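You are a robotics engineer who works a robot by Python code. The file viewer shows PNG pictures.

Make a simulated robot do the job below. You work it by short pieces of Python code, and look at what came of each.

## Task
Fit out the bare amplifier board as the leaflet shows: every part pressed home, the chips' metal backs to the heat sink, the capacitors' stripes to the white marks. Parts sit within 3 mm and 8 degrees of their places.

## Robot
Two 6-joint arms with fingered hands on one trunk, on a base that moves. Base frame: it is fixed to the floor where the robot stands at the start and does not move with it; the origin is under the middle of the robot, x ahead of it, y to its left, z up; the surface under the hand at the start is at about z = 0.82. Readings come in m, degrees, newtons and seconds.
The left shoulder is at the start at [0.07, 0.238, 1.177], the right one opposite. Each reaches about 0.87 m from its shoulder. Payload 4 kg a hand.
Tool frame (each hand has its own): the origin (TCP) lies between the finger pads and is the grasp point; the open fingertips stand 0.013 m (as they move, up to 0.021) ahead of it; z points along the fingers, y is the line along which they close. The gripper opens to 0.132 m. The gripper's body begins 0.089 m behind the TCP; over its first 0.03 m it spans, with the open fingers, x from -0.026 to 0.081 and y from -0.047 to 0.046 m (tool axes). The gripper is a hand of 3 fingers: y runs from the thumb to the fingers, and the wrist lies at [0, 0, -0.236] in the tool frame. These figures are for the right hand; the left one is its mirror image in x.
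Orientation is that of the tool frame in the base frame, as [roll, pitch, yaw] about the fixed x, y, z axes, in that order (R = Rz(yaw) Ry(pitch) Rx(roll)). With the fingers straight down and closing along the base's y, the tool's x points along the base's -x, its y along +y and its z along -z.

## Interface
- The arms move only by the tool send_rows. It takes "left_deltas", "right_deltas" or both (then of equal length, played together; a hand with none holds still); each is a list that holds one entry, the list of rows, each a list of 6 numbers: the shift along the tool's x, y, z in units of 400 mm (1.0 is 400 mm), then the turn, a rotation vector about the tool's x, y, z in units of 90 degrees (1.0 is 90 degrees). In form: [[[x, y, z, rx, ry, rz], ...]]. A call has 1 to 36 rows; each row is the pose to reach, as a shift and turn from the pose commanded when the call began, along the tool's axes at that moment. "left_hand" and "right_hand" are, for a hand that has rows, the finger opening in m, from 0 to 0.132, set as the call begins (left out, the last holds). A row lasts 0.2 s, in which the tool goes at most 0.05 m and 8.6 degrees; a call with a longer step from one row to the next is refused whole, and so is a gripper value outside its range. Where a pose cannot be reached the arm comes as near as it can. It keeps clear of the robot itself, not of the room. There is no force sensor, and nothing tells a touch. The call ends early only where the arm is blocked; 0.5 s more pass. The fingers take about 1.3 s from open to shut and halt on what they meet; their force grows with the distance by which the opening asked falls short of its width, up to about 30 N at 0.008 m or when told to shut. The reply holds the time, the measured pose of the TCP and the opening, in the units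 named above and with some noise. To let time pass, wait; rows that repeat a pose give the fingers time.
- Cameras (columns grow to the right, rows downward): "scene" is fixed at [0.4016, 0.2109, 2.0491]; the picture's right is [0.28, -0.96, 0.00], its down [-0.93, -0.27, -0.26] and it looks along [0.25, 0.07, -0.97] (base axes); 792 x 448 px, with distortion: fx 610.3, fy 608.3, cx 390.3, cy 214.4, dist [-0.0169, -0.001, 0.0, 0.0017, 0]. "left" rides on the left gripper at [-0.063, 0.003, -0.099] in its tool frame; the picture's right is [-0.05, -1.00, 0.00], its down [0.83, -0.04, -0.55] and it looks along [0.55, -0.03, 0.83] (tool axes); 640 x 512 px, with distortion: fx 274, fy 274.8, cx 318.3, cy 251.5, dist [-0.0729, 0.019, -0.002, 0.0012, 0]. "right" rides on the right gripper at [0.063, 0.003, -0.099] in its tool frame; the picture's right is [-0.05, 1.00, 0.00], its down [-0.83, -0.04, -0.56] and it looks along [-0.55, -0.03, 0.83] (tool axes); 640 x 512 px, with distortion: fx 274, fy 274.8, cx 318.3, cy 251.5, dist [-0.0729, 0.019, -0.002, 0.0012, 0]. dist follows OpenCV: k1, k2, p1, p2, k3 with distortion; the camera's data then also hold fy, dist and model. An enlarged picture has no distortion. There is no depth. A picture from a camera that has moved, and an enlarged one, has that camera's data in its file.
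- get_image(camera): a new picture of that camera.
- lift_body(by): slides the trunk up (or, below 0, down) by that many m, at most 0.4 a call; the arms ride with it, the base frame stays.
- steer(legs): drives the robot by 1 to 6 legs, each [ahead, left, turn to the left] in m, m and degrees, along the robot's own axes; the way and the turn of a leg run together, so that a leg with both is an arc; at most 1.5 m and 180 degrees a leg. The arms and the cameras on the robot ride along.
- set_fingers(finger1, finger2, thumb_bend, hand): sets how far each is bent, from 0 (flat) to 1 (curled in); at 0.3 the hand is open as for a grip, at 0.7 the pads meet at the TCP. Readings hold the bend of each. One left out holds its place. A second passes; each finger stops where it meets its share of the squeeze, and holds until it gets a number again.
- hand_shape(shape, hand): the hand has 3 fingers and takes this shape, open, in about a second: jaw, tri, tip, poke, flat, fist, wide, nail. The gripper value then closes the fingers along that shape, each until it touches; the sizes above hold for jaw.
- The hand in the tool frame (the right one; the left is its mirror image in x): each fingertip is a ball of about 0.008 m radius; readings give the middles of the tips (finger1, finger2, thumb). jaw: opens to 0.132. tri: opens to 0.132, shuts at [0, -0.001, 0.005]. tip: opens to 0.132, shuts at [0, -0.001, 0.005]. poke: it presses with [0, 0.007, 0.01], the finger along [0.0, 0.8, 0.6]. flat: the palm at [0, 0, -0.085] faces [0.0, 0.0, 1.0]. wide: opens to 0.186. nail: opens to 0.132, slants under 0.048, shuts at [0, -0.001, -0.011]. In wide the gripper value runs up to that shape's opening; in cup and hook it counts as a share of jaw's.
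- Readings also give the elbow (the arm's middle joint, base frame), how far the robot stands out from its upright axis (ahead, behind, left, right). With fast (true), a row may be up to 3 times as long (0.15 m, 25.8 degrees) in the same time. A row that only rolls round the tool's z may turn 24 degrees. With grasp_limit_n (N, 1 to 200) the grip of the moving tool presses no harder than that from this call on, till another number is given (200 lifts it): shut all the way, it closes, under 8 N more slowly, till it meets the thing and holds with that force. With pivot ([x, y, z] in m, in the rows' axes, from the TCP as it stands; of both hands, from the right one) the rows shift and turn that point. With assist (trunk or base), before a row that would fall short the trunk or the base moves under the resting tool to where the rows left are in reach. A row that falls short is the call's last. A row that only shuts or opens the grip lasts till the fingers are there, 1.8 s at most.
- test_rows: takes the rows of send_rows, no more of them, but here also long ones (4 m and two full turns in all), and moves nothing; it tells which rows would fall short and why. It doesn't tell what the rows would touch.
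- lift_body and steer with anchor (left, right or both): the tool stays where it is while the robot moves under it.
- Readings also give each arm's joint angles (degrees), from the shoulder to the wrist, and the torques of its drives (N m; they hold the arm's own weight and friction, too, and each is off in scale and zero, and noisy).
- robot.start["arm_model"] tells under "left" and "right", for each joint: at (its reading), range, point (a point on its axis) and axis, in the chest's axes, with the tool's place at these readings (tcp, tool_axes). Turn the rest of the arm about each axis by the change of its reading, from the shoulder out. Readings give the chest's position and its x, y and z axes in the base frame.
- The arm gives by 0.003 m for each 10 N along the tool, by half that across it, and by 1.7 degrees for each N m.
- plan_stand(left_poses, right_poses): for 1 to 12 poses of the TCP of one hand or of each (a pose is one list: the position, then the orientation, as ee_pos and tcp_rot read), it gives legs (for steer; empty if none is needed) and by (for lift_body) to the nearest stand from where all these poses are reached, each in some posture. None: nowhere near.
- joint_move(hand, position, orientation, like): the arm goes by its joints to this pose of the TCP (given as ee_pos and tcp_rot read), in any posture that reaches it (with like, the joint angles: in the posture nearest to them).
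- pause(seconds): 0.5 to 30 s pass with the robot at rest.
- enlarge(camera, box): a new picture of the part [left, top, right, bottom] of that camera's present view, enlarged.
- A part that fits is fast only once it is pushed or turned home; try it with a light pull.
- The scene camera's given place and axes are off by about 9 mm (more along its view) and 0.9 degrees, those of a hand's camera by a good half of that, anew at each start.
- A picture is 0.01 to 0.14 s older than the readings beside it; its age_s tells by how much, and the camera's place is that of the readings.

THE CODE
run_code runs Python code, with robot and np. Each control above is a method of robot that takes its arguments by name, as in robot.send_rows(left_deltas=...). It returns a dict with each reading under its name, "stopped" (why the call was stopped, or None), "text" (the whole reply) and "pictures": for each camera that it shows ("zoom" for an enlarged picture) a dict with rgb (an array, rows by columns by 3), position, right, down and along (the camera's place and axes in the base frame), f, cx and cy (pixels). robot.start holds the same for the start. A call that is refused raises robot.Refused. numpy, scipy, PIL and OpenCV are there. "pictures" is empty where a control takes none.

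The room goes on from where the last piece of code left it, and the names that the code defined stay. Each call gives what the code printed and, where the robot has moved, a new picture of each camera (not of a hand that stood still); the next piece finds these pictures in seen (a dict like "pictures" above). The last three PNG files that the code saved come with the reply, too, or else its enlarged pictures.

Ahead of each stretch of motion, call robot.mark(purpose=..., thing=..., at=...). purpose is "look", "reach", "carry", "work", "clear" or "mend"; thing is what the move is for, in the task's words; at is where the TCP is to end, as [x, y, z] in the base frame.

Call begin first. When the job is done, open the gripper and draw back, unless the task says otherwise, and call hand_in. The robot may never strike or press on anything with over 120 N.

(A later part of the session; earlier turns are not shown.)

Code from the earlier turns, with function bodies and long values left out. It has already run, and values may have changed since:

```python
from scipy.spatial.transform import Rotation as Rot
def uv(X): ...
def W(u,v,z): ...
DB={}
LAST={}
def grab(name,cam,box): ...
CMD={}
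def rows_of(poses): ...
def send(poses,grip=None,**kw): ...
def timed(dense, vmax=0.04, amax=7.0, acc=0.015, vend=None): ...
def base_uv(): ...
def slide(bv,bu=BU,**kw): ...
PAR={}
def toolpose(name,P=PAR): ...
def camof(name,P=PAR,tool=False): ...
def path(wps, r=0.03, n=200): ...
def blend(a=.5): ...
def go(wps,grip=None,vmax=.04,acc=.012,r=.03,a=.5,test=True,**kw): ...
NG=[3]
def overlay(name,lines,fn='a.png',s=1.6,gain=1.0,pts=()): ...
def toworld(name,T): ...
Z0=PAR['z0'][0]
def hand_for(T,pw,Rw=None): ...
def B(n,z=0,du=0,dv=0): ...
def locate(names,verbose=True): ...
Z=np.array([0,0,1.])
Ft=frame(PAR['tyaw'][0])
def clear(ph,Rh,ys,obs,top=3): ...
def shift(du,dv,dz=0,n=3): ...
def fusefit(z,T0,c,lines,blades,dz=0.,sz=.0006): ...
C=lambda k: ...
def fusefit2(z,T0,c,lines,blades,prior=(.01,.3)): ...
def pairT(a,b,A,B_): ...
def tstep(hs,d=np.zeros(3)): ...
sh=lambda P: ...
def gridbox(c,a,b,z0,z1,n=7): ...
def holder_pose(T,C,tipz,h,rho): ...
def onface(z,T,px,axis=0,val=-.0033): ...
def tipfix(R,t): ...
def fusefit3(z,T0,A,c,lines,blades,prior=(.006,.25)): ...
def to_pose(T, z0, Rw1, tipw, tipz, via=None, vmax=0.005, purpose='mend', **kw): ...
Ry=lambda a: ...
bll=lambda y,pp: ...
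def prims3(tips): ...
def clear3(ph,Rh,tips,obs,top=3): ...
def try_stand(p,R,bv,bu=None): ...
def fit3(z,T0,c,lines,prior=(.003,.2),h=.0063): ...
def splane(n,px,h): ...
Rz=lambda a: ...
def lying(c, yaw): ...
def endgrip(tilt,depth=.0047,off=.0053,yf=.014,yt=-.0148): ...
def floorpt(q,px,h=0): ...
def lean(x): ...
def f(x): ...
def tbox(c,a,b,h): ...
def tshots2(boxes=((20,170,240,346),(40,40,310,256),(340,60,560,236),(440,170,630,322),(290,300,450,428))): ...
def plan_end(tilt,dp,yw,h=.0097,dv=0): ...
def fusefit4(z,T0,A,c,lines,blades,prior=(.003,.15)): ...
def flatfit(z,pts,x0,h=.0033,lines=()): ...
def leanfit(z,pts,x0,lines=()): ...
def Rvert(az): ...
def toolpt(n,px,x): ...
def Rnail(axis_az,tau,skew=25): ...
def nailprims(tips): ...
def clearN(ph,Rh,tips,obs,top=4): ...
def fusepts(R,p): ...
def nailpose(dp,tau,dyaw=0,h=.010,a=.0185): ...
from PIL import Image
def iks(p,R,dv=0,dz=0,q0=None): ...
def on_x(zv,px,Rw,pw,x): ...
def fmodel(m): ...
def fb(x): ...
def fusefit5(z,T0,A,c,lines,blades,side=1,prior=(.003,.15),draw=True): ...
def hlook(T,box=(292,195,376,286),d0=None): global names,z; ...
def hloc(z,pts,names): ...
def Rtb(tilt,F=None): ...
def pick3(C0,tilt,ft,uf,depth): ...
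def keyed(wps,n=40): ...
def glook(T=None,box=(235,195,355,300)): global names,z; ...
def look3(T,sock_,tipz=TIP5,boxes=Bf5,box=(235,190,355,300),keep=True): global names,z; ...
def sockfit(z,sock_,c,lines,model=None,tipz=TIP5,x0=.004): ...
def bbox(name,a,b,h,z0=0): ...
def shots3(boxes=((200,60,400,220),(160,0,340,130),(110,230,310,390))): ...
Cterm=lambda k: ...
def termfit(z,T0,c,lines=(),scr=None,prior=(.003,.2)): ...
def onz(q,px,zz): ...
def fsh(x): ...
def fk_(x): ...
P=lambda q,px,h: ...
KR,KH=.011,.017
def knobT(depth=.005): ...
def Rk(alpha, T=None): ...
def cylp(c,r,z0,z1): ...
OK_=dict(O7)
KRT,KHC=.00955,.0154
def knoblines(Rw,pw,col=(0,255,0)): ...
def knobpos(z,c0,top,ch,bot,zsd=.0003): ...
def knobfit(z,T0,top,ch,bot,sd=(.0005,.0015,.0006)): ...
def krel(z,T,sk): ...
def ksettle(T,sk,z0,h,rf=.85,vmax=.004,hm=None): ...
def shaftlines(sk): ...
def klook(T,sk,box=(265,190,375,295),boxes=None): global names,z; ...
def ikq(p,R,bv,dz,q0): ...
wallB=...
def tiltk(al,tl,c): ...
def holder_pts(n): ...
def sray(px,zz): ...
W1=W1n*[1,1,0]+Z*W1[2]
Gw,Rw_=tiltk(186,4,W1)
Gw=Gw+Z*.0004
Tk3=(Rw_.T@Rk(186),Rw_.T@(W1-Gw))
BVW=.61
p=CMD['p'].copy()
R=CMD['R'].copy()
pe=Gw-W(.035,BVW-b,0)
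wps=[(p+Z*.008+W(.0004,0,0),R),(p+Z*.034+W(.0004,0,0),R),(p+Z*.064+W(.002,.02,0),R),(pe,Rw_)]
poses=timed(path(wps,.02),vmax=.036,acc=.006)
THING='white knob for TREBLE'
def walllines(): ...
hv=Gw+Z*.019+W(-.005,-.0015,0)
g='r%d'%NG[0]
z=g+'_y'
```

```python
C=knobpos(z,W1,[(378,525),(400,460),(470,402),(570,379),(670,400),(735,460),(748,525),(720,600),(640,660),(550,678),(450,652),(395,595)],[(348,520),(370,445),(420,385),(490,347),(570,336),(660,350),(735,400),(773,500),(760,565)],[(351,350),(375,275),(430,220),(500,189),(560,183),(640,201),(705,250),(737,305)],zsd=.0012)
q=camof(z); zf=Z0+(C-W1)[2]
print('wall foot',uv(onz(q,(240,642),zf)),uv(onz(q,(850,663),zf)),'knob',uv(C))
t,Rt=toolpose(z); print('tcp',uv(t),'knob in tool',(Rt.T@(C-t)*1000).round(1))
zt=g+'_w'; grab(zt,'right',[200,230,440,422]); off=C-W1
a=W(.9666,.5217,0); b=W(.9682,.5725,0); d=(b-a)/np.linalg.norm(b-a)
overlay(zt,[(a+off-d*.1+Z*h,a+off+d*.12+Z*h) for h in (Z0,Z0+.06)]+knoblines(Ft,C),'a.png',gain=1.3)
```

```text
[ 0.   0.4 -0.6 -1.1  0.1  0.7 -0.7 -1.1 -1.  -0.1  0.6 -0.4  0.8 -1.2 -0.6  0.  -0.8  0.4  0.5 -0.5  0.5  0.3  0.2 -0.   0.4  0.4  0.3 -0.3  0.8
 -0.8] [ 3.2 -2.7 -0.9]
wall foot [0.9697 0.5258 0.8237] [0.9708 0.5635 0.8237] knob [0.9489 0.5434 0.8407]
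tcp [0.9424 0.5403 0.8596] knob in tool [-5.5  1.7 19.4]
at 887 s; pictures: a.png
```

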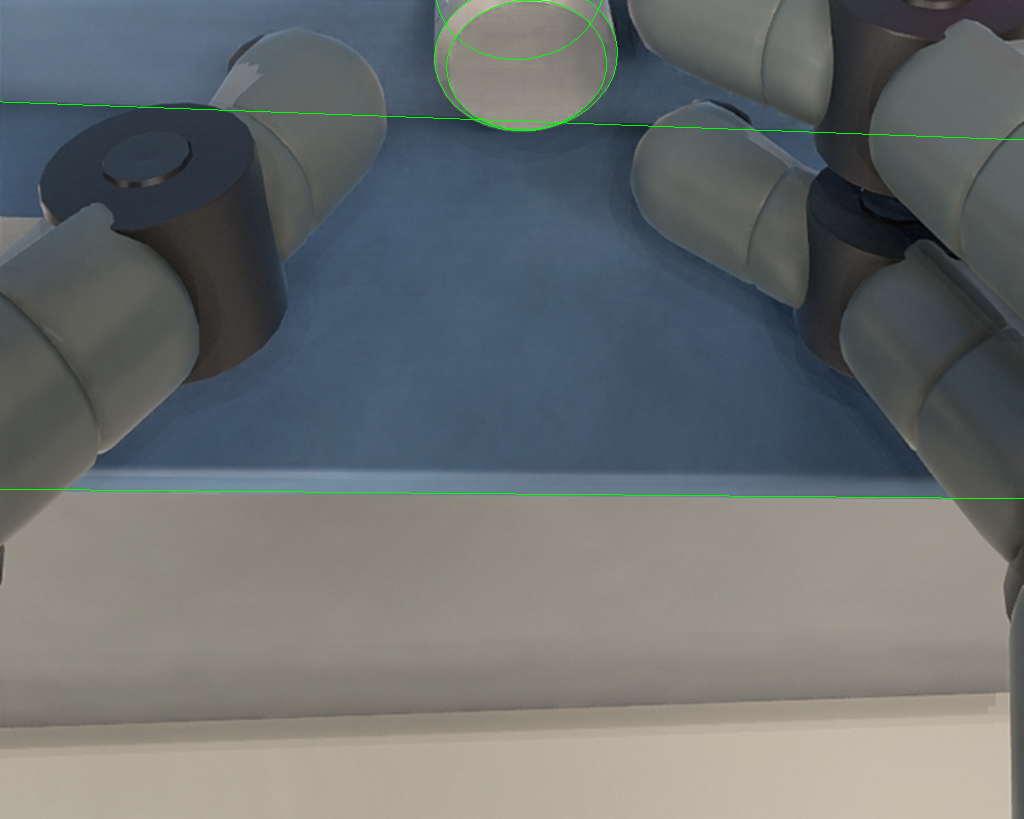

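```python
Gm=Gw+(C-W1); d=Gm-t+W(-.0005,0,0); dR=Rot.from_rotvec(.7*Rot.from_matrix(Rw_@Rt.T).as_rotvec()).as_matrix()
p=CMD['p'].copy(); R=CMD['R'].copy(); print(uv(d)*1000)
robot.mark(purpose='reach',thing=THING,at=list(Gm))
go([(p+d*[1,1,0]+Z*(-.005),dR@R),(p+d+Z*.0005,dR@R)],vmax=.005,acc=.002,r=.003,a=0,test=False)
NG[0]+=1; g='r%d'%NG[0]; PAR['d'+g]=np.zeros(6); z=g+'_y'; grab(z,'right',[275,205,371,291]); overlay(z,knoblines(Ft,C),'a.png',gain=1.2); print(LAST['right_fingertips'])
```

```text
[  5.8466   0.7303 -18.0635]
t 888.4 tcp uvz [0.9487 0.5431 0.8431] rot [178.1, 3.8, -162.8] w 0.0246 | base uv [0.1869 0.6046] phi 36.4 chest z 1.3737 | q [39.2, 26.2, 0.0, 35.5, 21.8, -74.5, -81.6]
   err uvz mm [ 2.3  0.2 -0.8] rot [ 0.1   0.32 -0.19]
[[0.0121, 0.0203, 0.0055], [-0.0114, 0.0216, 0.0057], [-0.0005, -0.0217, 0.0041]]
at 888 s; pictures: scene, right, a.png
```

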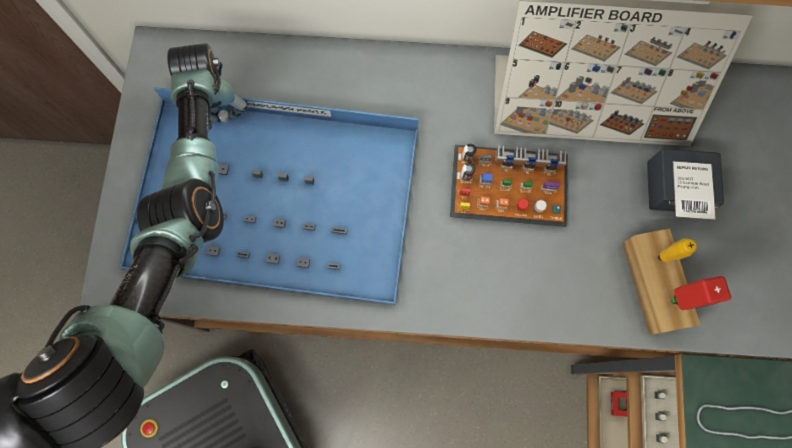

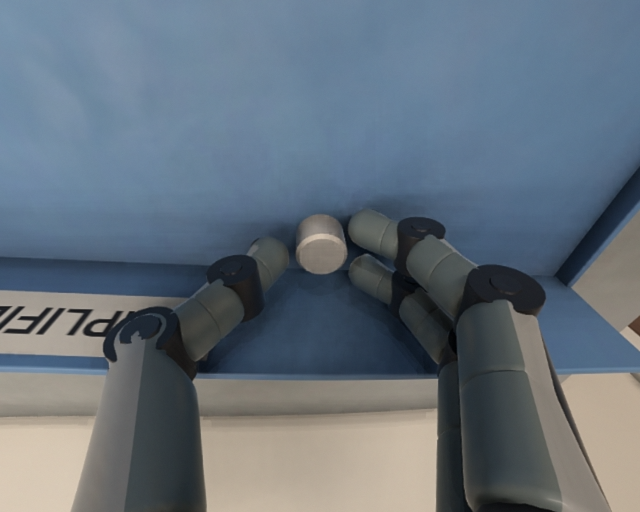

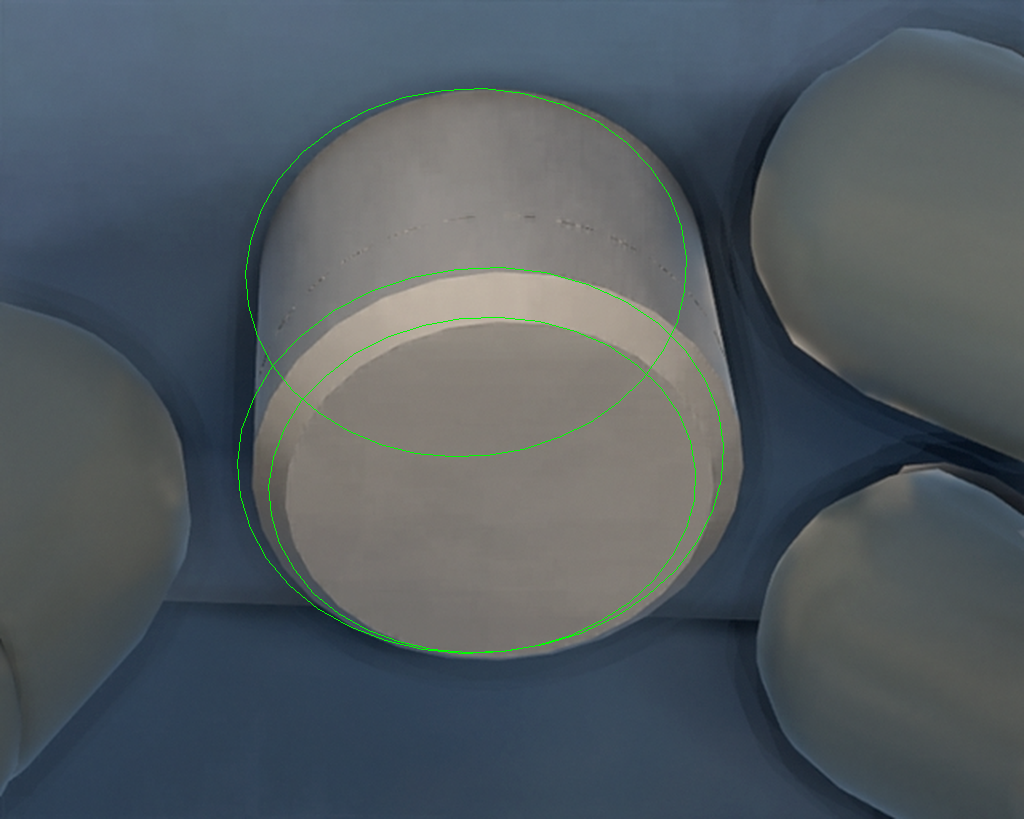

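```python
C2=knobpos(z,C,[(286,495),(305,425),(380,355),(490,323),(600,342),(680,400),(713,490),(690,560),(620,625),(500,657),(400,638),(320,580)],[(253,475),(275,392),(330,327),(410,285),(500,272),(600,288),(680,337),(743,460),(730,525)],[(260,275),(285,195),(340,130),(410,97),(480,89),(570,107),(640,150),(690,215)],zsd=.0012)
t,Rt=toolpose(z); print('knob in tool',(Rt.T@(C2-t)*1000).round(1),'want',(Tk3[1]*1000).round(1),'height of tcp over top',(t-C2)[2]*1000)
```

```text
[-0.8 -0.3 -0.8 -0.7 -1.8 -1.7  0.3  0.5  0.5 -0.2 -1.7 -2.4 -0.3 -0.3  0.7  0.9 -0.2 -0.6 -1.9  1.2  2.2 -0.2  0.1  2.9  2.8  1.3 -0.9 -2.1 -0.5
  0.3] [-0.1  0.7  0.4]
knob in tool [-0.1  0.8  2. ] want [-0.3  2.3  0.9] height of tcp over top 2.0008179901925827
at 888 s; pictures: none, as the robot has not moved
```

```python
p=CMD['p'].copy(); R=CMD['R'].copy(); d=W(0,-.0011,-.0013)
send([(p+d*.5,R),(p+d,R)])
send([(CMD['p'],CMD['R'])]*4,grip=.0115,grasp_limit_n=17)
print(LAST['right_fingertips'])
NG[0]+=1; g='r%d'%NG[0]; PAR['d'+g]=np.zeros(6); z=g+'_y'; grab(z,'right',[275,205,371,291]); t,Rt=toolpose(z)
Tk3=(Rt.T@Rk(186),np.array([-.0001,.002,.0007])); overlay(z,knoblines(*toworld(z,Tk3)),'a.png',gain=1.2)
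```

```text
t 889.0 tcp uvz [0.9477 0.5424 0.842 ] rot [178.1, 3.8, -162.8] w 0.0246 | base uv [0.1869 0.6046] phi 36.4 chest z 1.3737 | q [39.3, 26.3, 0.0, 35.1, 21.9, -74.1, -81.8]
   err uvz mm [ 1.2  0.6 -0.6] rot [ 0.1   0.32 -0.19]
t 890.4 tcp uvz [0.9479 0.5425 0.8422] rot [178.1, 3.8, -162.8] w 0.0159 | base uv [0.1869 0.6046] phi 36.4 chest z 1.3737 | q [39.3, 26.3, 0.0, 35.1, 21.9, -74.1, -81.8]
   err uvz mm [ 1.4  0.6 -0.4] rot [ 0.1   0.32 -0.19]
[[0.0122, 0.0136, 0.0052], [-0.0123, 0.0129, 0.0048], [0.0005, -0.014, 0.0025]]
at 890 s; pictures: scene, right, a.png
```

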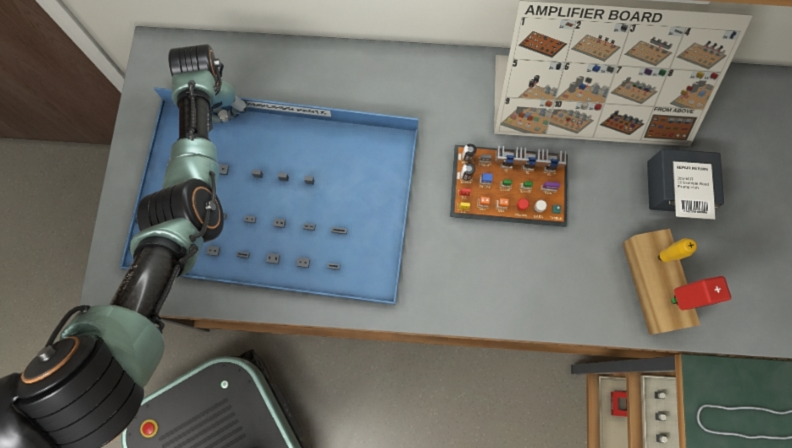

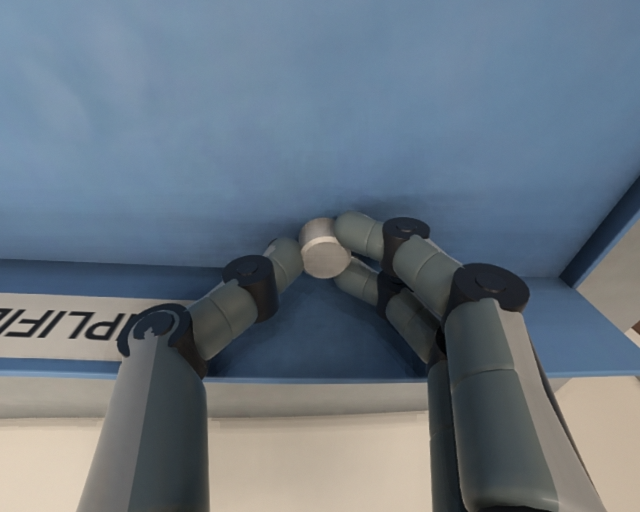

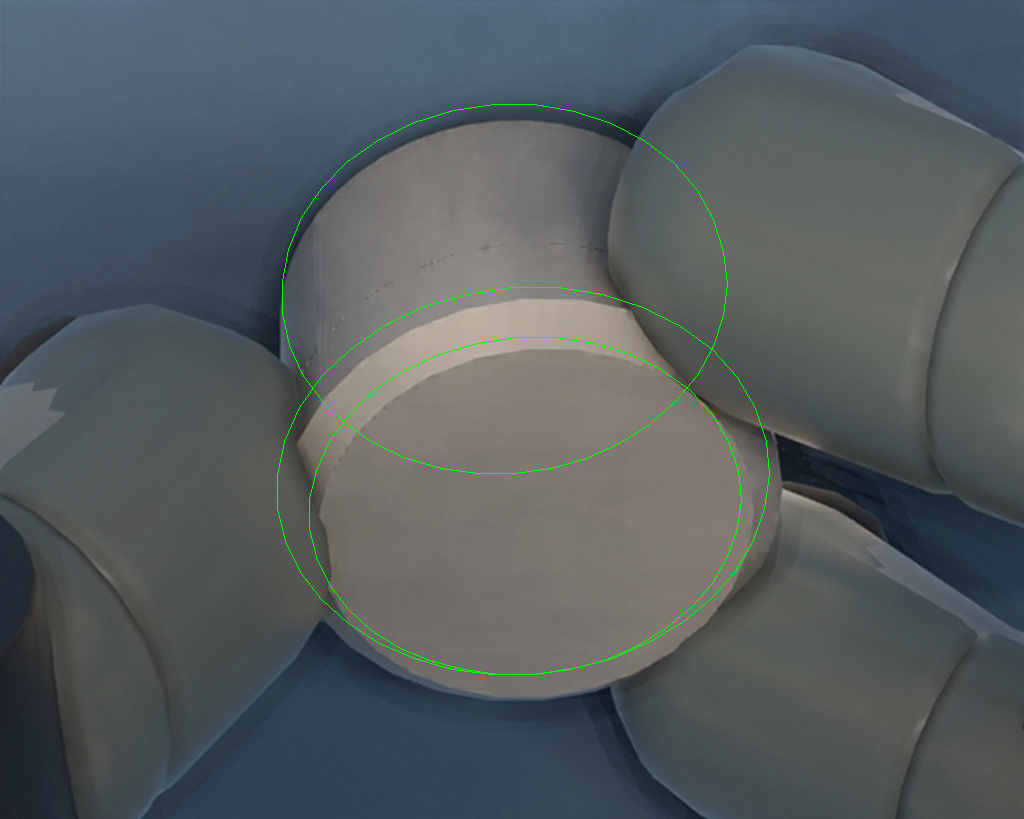

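```python
Tk3=knobfit(z,Tk3,[(320,510),(340,450),(400,390),(470,360),(555,349),(645,368),(720,418),(753,515),(738,575),(680,642),(600,686),(510,694),(420,674),(350,630)],[(300,443),(345,378),(420,325),(540,298),(625,308),(781,490),(770,550)],[(280,320),(295,250),(340,185),(410,140),(510,120),(580,128),(628,146)])
Rw,pw=toworld(z,Tk3); print('lean',np.degrees(uv(Rw[:,2])[:2]),'in tool',Tk3[0][:,2],Tk3[1],KHC)
```

```text
[-0.5  1.2  1.2  0.  -0.3 -0.7  0.7 -0.1  0.  -0.7  1.  -0.7 -0.6  2.  -1.1 -0.8  0.2  0.1  0.1  0.4  1.5 -0.  -0.   0.8  0.6 -0.2 -0.2 -0.2  0.3
  0.3 -2.4  0.4 -0.4] [ 0.1  0.4 -1.5] [ 1.5 -1.3] sd [0.11 0.03 0.17] [0.2 0.2]
[array([11.5, 11.9, -5.8]), array([ 10.8, -12.6,  -4.4]), array([-16.2,   0.3,  -4.2])]
lean [-1.4741  1.309 ] in tool [-0.043   0.0585 -0.9974] [ 0.      0.0024 -0.0008] 0.0154
at 890 s; pictures: a.png
```

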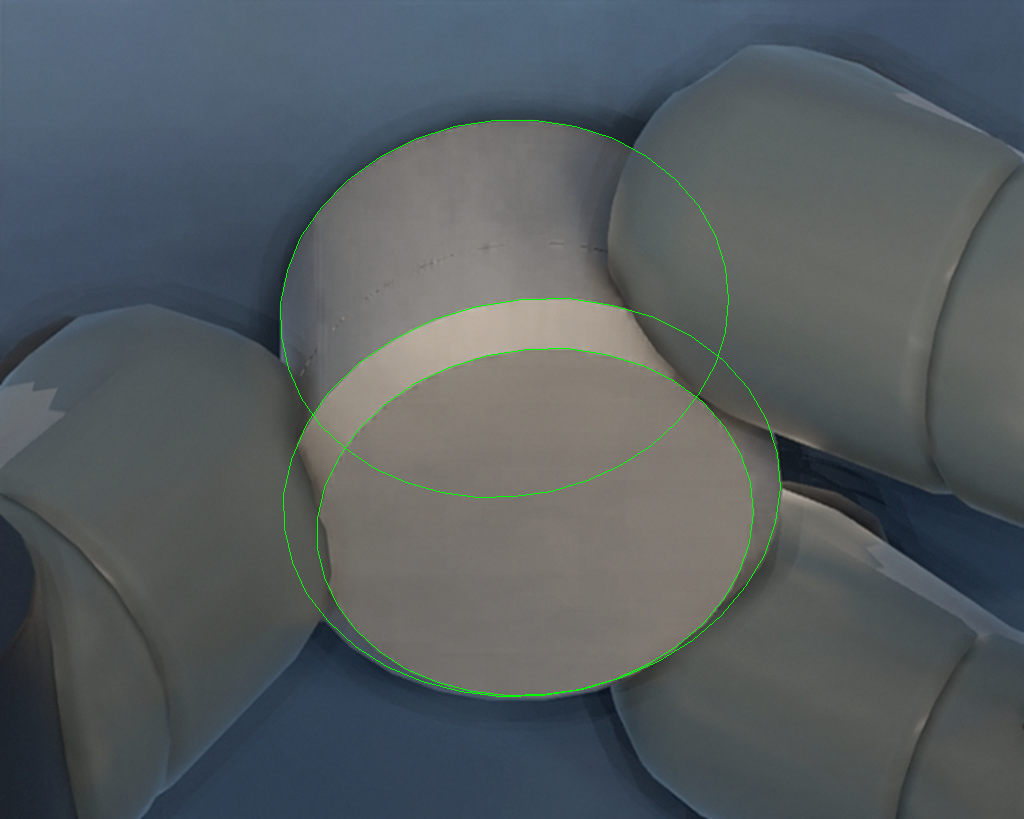

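```python
sk='K3'; ob={k:v for k,v in OK_.items() if k!='K3'}
for al in (248,251,253,255,257,260):
    G,Rp=hand_for(Tk3,B('K3',.025-.005),Rk(al,Tk3))
    print(al,[(float(a),b,c) for a,b,c in clear(G,Rp,(.014,.014,-.015),ob,2)],[(float(a),b,c) for a,b,c in clear(G,Rp,(.018,.018,-.0185),ob,2)])
AL=253; BVB=.12
Gh,Rh_=hand_for(Tk3,B(sk,.018+.011+KH),Rk(AL,Tk3))
b=base_uv()[0][1]; p=CMD['p'].copy(); R=CMD['R'].copy()
pe=Gh+W(0,b-BVB,0); pe[2]=.905
poses=timed(path([(p+Z*.016+W(-.006,0,0),R),(p+Z*.058+W(-.035,-.02,0),R),(pe,Rh_)],.025),vmax=.036,acc=.006)
for ph,Rh in poses[:9]: print(uv(ph),[(float(a),b_,c) for a,b_,c in clear(ph,Rh,(.014,.014,-.015),{'wall':wallB},2)])
print(len(poses),robot.test_rows(right_deltas=[rows_of(poses)])['text'][:100])
for dv in np.arange(0,.3,.04):
    ph=Gh+W(0,dv,0); ph[2]=.905; print(round(dv,2),[(float(a),b_,c) for a,b_,c in clear(ph,Rh_,(.014,.014,-.015),OK_,1)])
```

```text
248 [(2.2, 'K2', 'f2 tip'), (7.1, 'TN', 'th dip')] [(2.2, 'K2', 'f2 tip'), (7.0, 'TN', 'th dip')]
251 [(2.8, 'K2', 'f2 tip'), (5.2, 'TN', 'th dip')] [(3.2, 'K2', 'f2 tip'), (5.0, 'TN', 'th dip')]
253 [(3.2, 'K2', 'f2 tip'), (3.9, 'TN', 'th dip')] [(3.7, 'TN', 'th dip'), (3.8, 'K2', 'f2 tip')]
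255 [(2.8, 'TN', 'th dip'), (3.6, 'K2', 'f2 tip')] [(2.3, 'TN', 'th dip'), (4.4, 'K2', 'f2 tip')]
257 [(1.9, 'TN', 'th dip'), (4.1, 'K2', 'f2 tip')] [(1.0, 'TN', 'th dip'), (5.1, 'K2', 'f2 tip')]
260 [(2.0, 'TN', 'th dip'), (4.9, 'K2', 'f2 tip')] [(-0.9, 'TN', 'th dip'), (6.1, 'K2', 'f2 tip')]
[0.945  0.5418 0.8463] [(3.1, 'wall', 'f2 tip')]
[0.9414 0.5413 0.8551] [(6.7, 'wall', 'f2 tip')]
[0.9339 0.5371 0.8678] [(14.1, 'wall', 'f2 tip')]
[0.9229 0.5296 0.8839] [(24.9, 'wall', 'f2 tip')]
[0.9094 0.5151 0.8977] [(39.0, 'wall', 'f2 tip')]
[0.8988 0.4966 0.9011] [(51.3, 'wall', 'f2 tip')]
[0.8886 0.4762 0.9015] [(61.5, 'wall', 'th dip')]
[0.8783 0.4557 0.902 ] [(72.8, 'wall', 'th tip')]
[0.8681 0.4353 0.9024] []
18 every row is in reach
right fingertips at the last pose, as now bent (base frame): [[0.715, 0.454, 0
0.0 [(30.0, 'TN', 'th nail')]
0.04 [(28.6, 'K2', 'th nail')]
0.08 [(28.5, 'K1', 'th nail')]
0.12 [(30.6, 'O1', 'f2 nail')]
0.16 [(30.8, 'O1', 'th nail')]
0.2 [(22.9, 'CP2', 'th tip')]
0.24 [(39.3, 'CP2', 'th dip')]
0.28 [(69.4, 'CP2', 'th dip')]
at 890 s; pictures: scene
```

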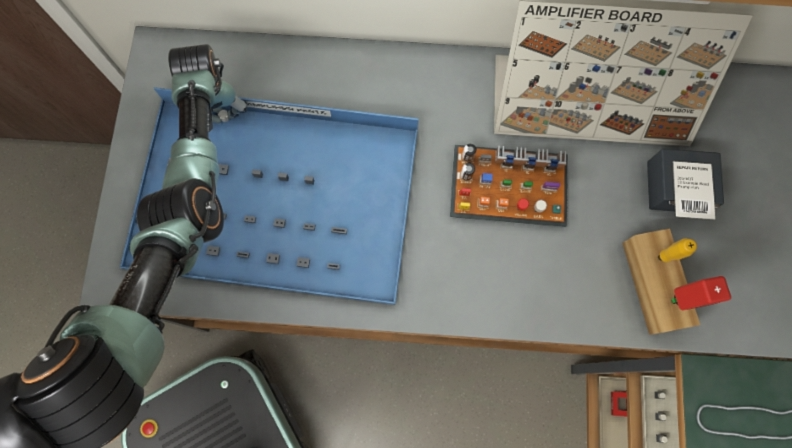

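```python
for al in list(range(30,140,8))+list(range(280,340,8)):
    G,Rp=hand_for(Tk3,B('K3',.025-.005),Rk(al,Tk3))
    print(al,[(float(a),b,c) for a,b,c in clear(G,Rp,(.014,.014,-.015),ob,2)],[(float(a),b,c) for a,b,c in clear(G,Rp,(.018,.018,-.0185),ob,1)])
```

```text
30 [(-1.4, 'K2', 'th dip'), (14.7, 'TN', 'f1 dip')] [(-1.6, 'K2', 'th dip')]
38 [(1.3, 'K2', 'th dip'), (11.6, 'TN', 'f1 dip')] [(1.3, 'K2', 'th dip')]
46 [(5.0, 'K2', 'th dip'), (8.0, 'TN', 'f1 dip')] [(5.0, 'K2', 'th dip')]
54 [(3.7, 'TN', 'f1 dip'), (8.3, 'K2', 'th dip')] [(3.7, 'TN', 'f1 dip')]
62 [(0.7, 'TN', 'f1 dip'), (11.5, 'K2', 'th dip')] [(-1.0, 'TN', 'f1 dip')]
70 [(1.2, 'TN', 'f1 dip'), (13.9, 'K2', 'f1 tip')] [(-1.0, 'TN', 'f1 dip')]
78 [(2.3, 'TN', 'f1 mid'), (11.5, 'K2', 'f1 tip')] [(-0.3, 'TN', 'f1 mid')]
86 [(3.4, 'TN', 'f1 mid'), (9.2, 'K2', 'f1 tip')] [(0.7, 'TN', 'f1 mid')]
94 [(5.1, 'TN', 'f1 mid'), (7.0, 'K2', 'f1 tip')] [(2.4, 'TN', 'f1 mid')]
102 [(4.6, 'TN', 'f2 mid'), (5.0, 'K2', 'f1 tip')] [(2.0, 'TN', 'f2 mid')]
110 [(2.7, 'TN', 'f2 mid'), (3.1, 'K2', 'f1 tip')] [(-0.1, 'TN', 'f2 mid')]
118 [(0.4, 'K2', 'f1 dip'), (1.9, 'TN', 'f2 dip')] [(-1.5, 'TN', 'f2 dip')]
126 [(-2.3, 'K2', 'f1 dip'), (0.8, 'TN', 'f2 dip')] [(-1.8, 'K2', 'f1 tip')]
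134 [(-5.0, 'K2', 'f1 tip'), (1.8, 'TN', 'f2 dip')] [(-5.2, 'K2', 'f1 tip')]
280 [(0.7, 'TN', 'th mid'), (10.4, 'K2', 'f2 tip')] [(-1.8, 'TN', 'th mid')]
288 [(1.4, 'TN', 'th mid'), (12.8, 'K2', 'f2 tip')] [(-1.4, 'TN', 'th dip')]
296 [(2.2, 'TN', 'th dip'), (12.7, 'K2', 'th tip')] [(-0.4, 'TN', 'th dip')]
304 [(3.6, 'TN', 'th dip'), (9.7, 'K2', 'th dip')] [(1.3, 'TN', 'th dip')]
312 [(5.8, 'TN', 'th dip'), (6.3, 'K2', 'th dip')] [(3.3, 'TN', 'th dip')]
320 [(2.6, 'K2', 'th dip'), (8.5, 'TN', 'th dip')] [(2.7, 'K2', 'th dip')]
328 [(-0.8, 'K2', 'th dip'), (12.0, 'TN', 'th dip')] [(-1.0, 'K2', 'th dip')]
336 [(-2.3, 'K2', 'th tip'), (15.9, 'TN', 'th dip')] [(-3.7, 'K2', 'th tip')]
at 890 s; pictures: none, as the robot has not moved
```

```python
robot.mark(purpose='carry',thing=THING,at=list(Gh))
send(poses); blend(.5); print(LAST['right_fingertips'])
```

```text
t 894.4 tcp uvz [0.8075 0.3104 0.904 ] rot [176.6, 2.2, -95.6] w 0.016 | base uv [0.1869 0.6046] phi 36.4 chest z 1.3743 | q [-34.0, 82.4, 0.0, 83.1, 91.9, -56.3, -137.9]
   err uvz mm [ 0.8 -2.2 -1. ] rot [-0.24  0.12  0.1 ]
[[0.0122, 0.0142, 0.0044], [-0.0114, 0.0149, 0.0046], [0.0005, -0.014, 0.0025]]
at 894 s; pictures: scene, right
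```

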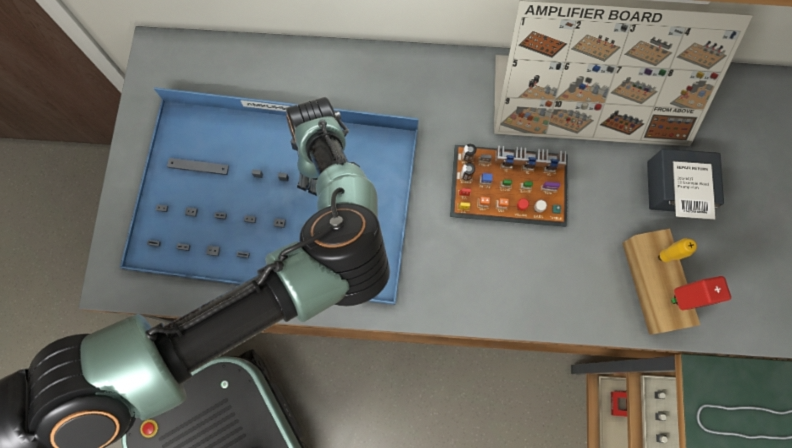

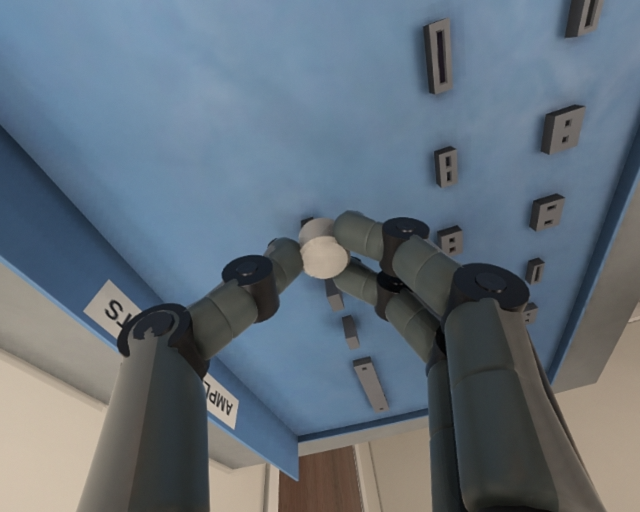

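```python
robot.mark(purpose='carry',thing=THING,at=list(Gh))
slide(BVB,bu=.19)
go([(Gh+W(0,.001,0),Rh_)],vmax=.008,acc=.003,a=0)
```

```text
t 898.0 tcp uvz [ 0.8074 -0.1909  0.9045] rot [176.5, 2.3, -96.5] w 0.0143 | base uv [0.1928 0.1174] phi 35.7 chest z 1.3737 | q [-33.4, 81.9, 0.0, 83.0, 91.4, -56.7, -137.9]
t 899.8 tcp uvz [ 0.8068 -0.1698  0.8822] rot [176.8, 2.4, -95.8] w 0.0146 | base uv [0.1928 0.1174] phi 35.8 chest z 1.3737 | q [-21.0, 68.7, 0.0, 81.7, 76.2, -66.8, -137.5]
   err uvz mm [0.1 1.2 0.4] rot [-0.11 -0.13 -0.11]
at 900 s; pictures: scene, right, left
```

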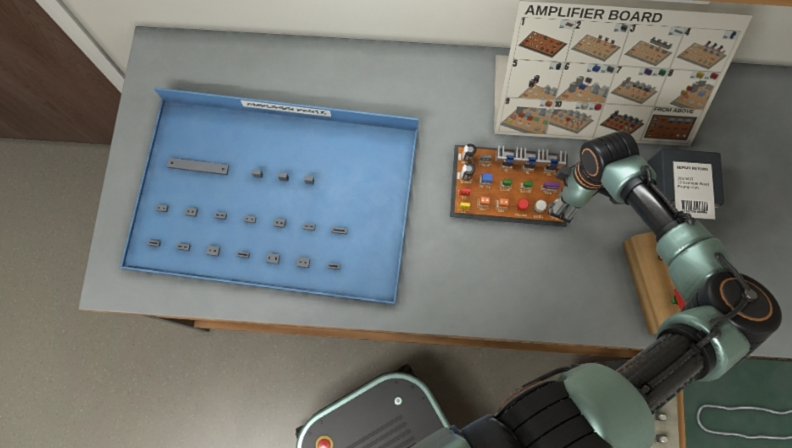

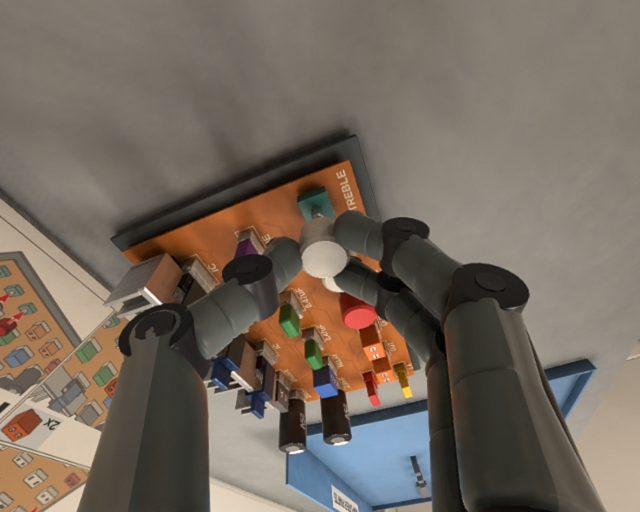

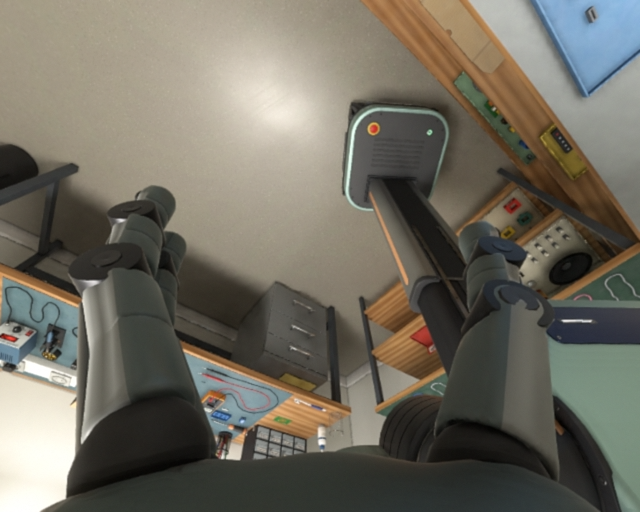

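```python
KB3=((165,205,285,301),(235,270,355,366),(330,310,430,390))
names=shots3(KB3); locate(names)
z='r%d_y'%NG[0]; grab(z,'right',[270,170,380,290]); overlay(z,knoblines(*toworld(z,Tk3))+shaftlines('K3'),'b.png',gain=1.3)
zz='r%d_z'%NG[0]; grab(zz,'right',[275,205,371,291]); overlay(zz,knoblines(*toworld(zz,Tk3)),'c.png',gain=1.3)
Image.fromarray(np.clip(DB[zz]['rgb']*1.2,0,255).astype('uint8')).resize((1024,819),Image.BICUBIC).save('a.png')
```

```text
located: n 150 rms mm 0.11 d [-0.3  1.5  0.6] [-0.12 -0.16 -0.69] sd [0.08 0.09 0.17] tcp [ 806.5 -168.3  882.8]
at 900 s; pictures: b.png, c.png, a.png
```

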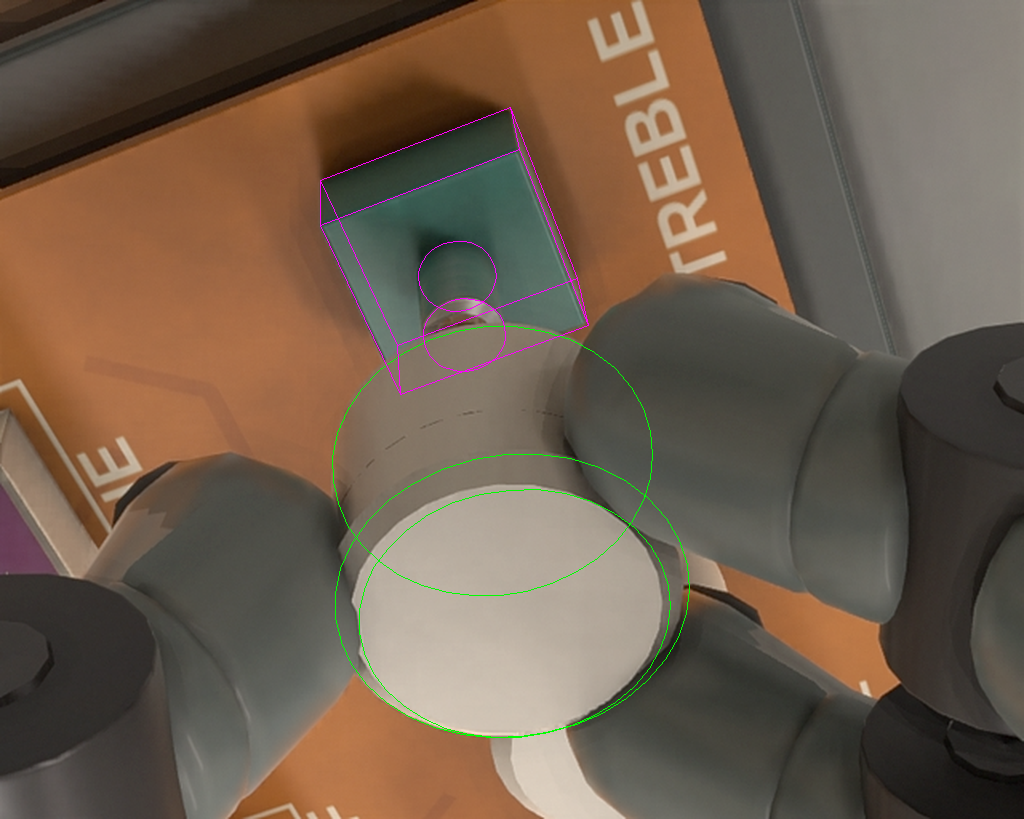

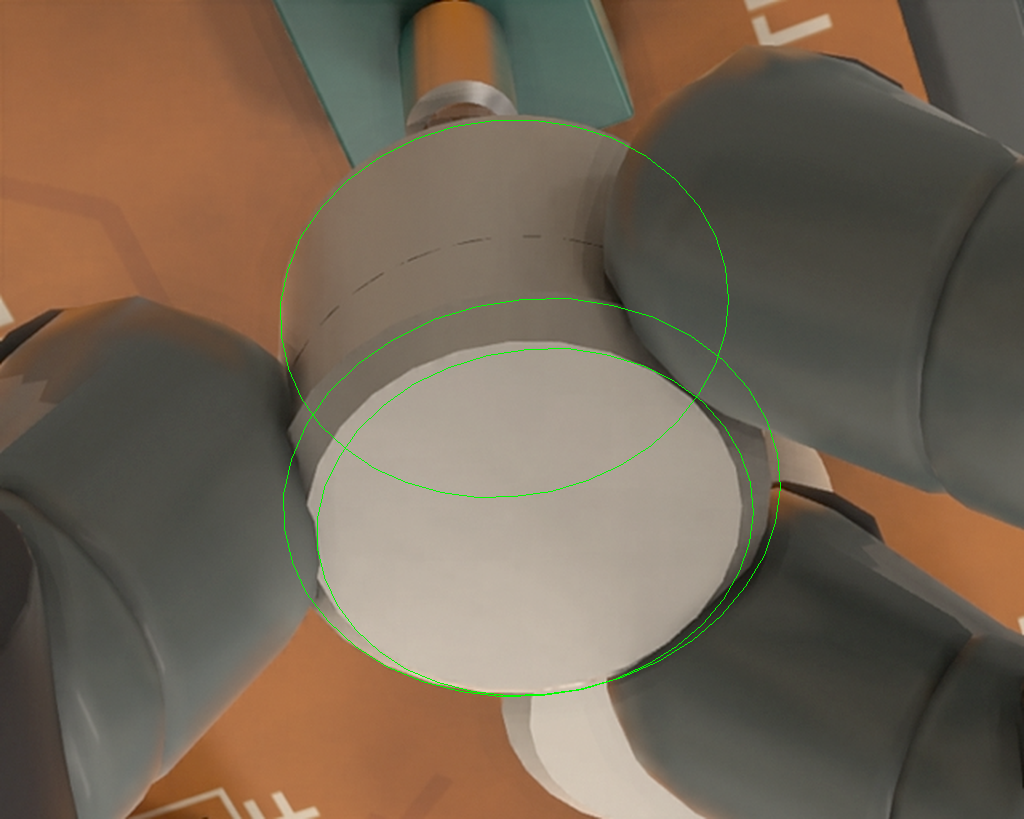

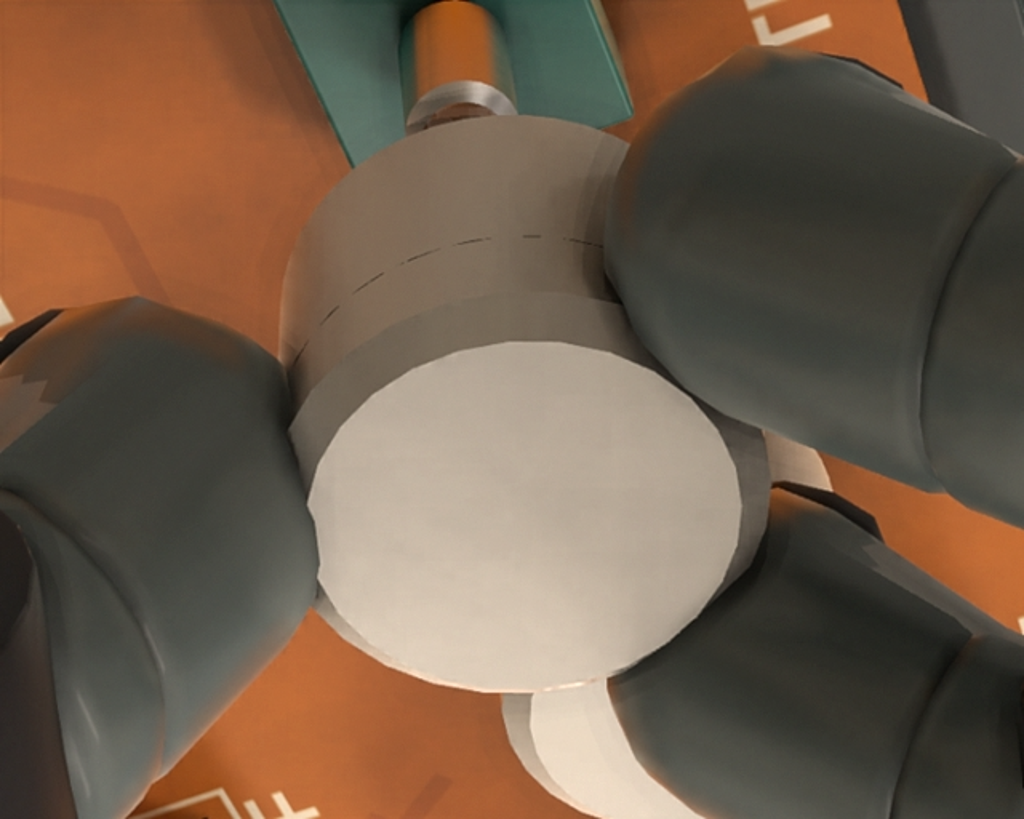

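```python
Tk3=knobfit(zz,Tk3,[(308,505),(326,447),(385,385),(455,351),(535,341),(620,355),(700,405),(741,505),(728,570),(675,635),(590,680),(500,691),(410,670),(345,625)],[(292,430),(335,372),(410,318),(520,292),(612,304),(769,470),(762,535)],[(280,320),(295,245),(340,180),(410,135),(510,115),(580,124),(626,142)])
e,ax=krel(zz,Tk3,sk)
t,Rt=toolpose(zz); Rw,pw=toworld(zz,Tk3); dR=Rot.from_rotvec(np.cross(Rw[:,2],Z)*.85).as_matrix()
for dzr in (-2,0,2):
    Rf=Rz(dzr)@dR@Rt; G=B('K3',.02)-Rf@Tk3[1]
    print(dzr,[(float(a),b,c) for a,b,c in clear(G,Rf,(.014,.014,-.015),ob,2)],[(float(a),b,c) for a,b,c in clear(G,Rf,(.018,.018,-.0185),ob,2)])
```

```text
[-0.3  0.8  0.7  1.1  0.3  0.5  0.5 -0.7 -0.3 -0.6  0.1  0.5  0.7  1.1 -1.3 -1.9 -0.4 -0.  -0.8 -0.5 -0.  -0.3 -0.7  0.1  0.4  0.3  0.4  0.4  0.3
 -0.3  0.5 -0.4 -0.1] [ 0.1 -0.5  0.3] [-1.4 -0.4] sd [0.11 0.03 0.17] [0.2 0.2]
[array([12.6, 11.1, -4.8]), array([ 12.7, -11.9,  -5.4]), array([-16.5,  -0.8,  -4.9])]
   bottom rel shaft mm [ 0.1  3.6 29.6] top leans to u,v deg [ 0.9 -0.6]
-2 [(2.5, 'K2', 'f2 tip'), (5.6, 'TN', 'th dip')] [(2.9, 'K2', 'f2 tip'), (5.3, 'TN', 'th dip')]
0 [(2.9, 'K2', 'f2 tip'), (4.4, 'TN', 'th dip')] [(3.5, 'K2', 'f2 tip'), (4.0, 'TN', 'th dip')]
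2 [(3.4, 'K2', 'f2 tip'), (3.4, 'TN', 'th dip')] [(2.7, 'TN', 'th dip'), (4.2, 'K2', 'f2 tip')]
at 900 s; pictures: a.png
```

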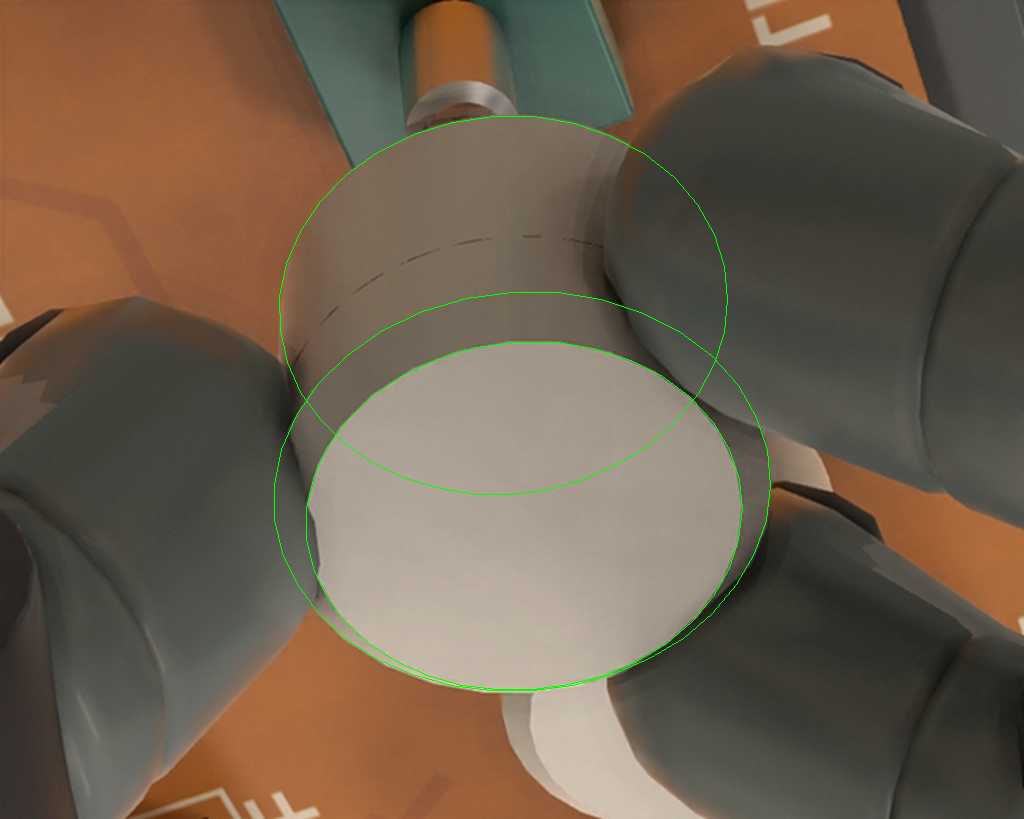

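```python
ksettle(Tk3,sk,zz,.0200)
KB3=((150,205,280,309),(225,275,355,379),(330,320,430,400))
e,ax=klook(Tk3,sk,boxes=KB3)
```

```text
t 901.0 tcp uvz [ 0.8042 -0.173   0.8735] rot [177.4, 2.1, -95.4] w 0.0146 | base uv [0.1928 0.1174] phi 35.7 chest z 1.3737 | q [-20.9, 67.2, 0.0, 81.2, 74.2, -66.4, -138.2]
   err uvz mm [-2.2  1.4  1.3] rot [-0.04  0.18  0.27]
   located: n 137 rms mm 0.11 d [ 0.2  1.5 -0. ] [-0.11 -0.13 -0.6 ] sd [0.08 0.1  0.18] tcp [ 804.4 -171.5  873.5]
   bottom rel shaft mm [-1.9  0.2 20.3] top leans to u,v deg [ 0.5 -0.2]
at 901 s; pictures: scene, right, a.png
```

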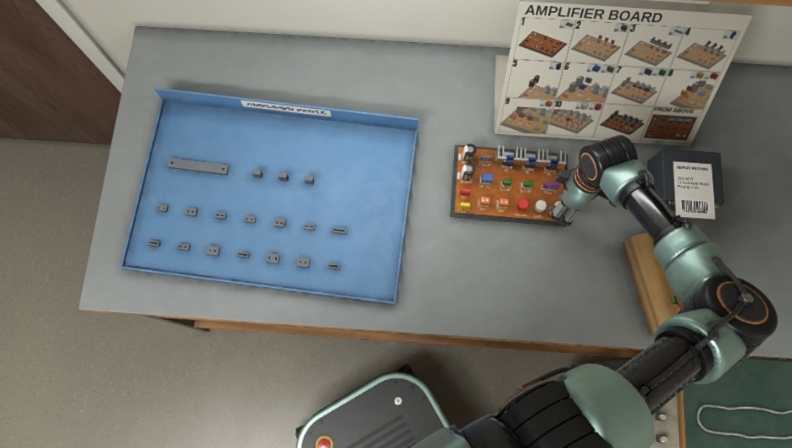

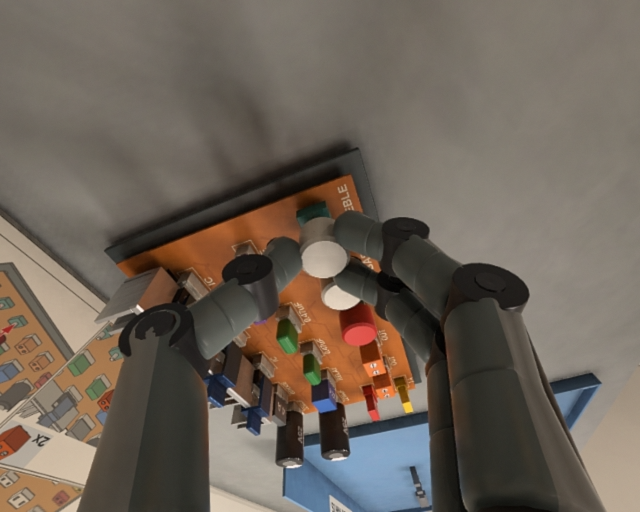

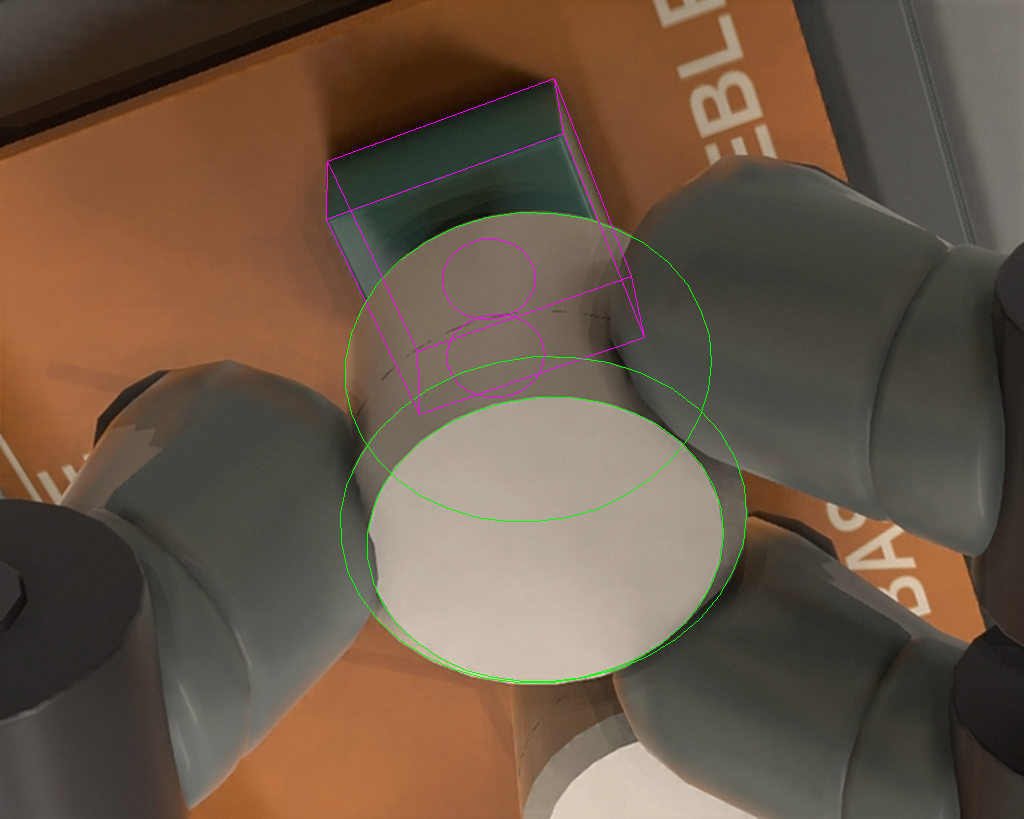

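```python
shift(1.6,-.2,-.6)
e,ax=klook(Tk3,sk,boxes=KB3)
```

```text
t 901.9 tcp uvz [ 0.808  -0.171   0.8726] rot [177.4, 2.1, -95.4] w 0.0146 | base uv [0.1928 0.1174] phi 35.7 chest z 1.3737 | q [-19.8, 66.5, 0.0, 80.7, 73.5, -67.1, -138.6]
   err uvz mm [0.1 3.6 1. ] rot [-0.04  0.18  0.27]
   located: n 143 rms mm 0.11 d [-1.3  0.1  0.8] [-0.11 -0.16 -0.55] sd [0.08 0.1  0.18] tcp [ 806.8 -171.   873.4]
   bottom rel shaft mm [ 0.5  0.7 20.2] top leans to u,v deg [ 0.5 -0.2]
at 902 s; pictures: scene, a.png
```

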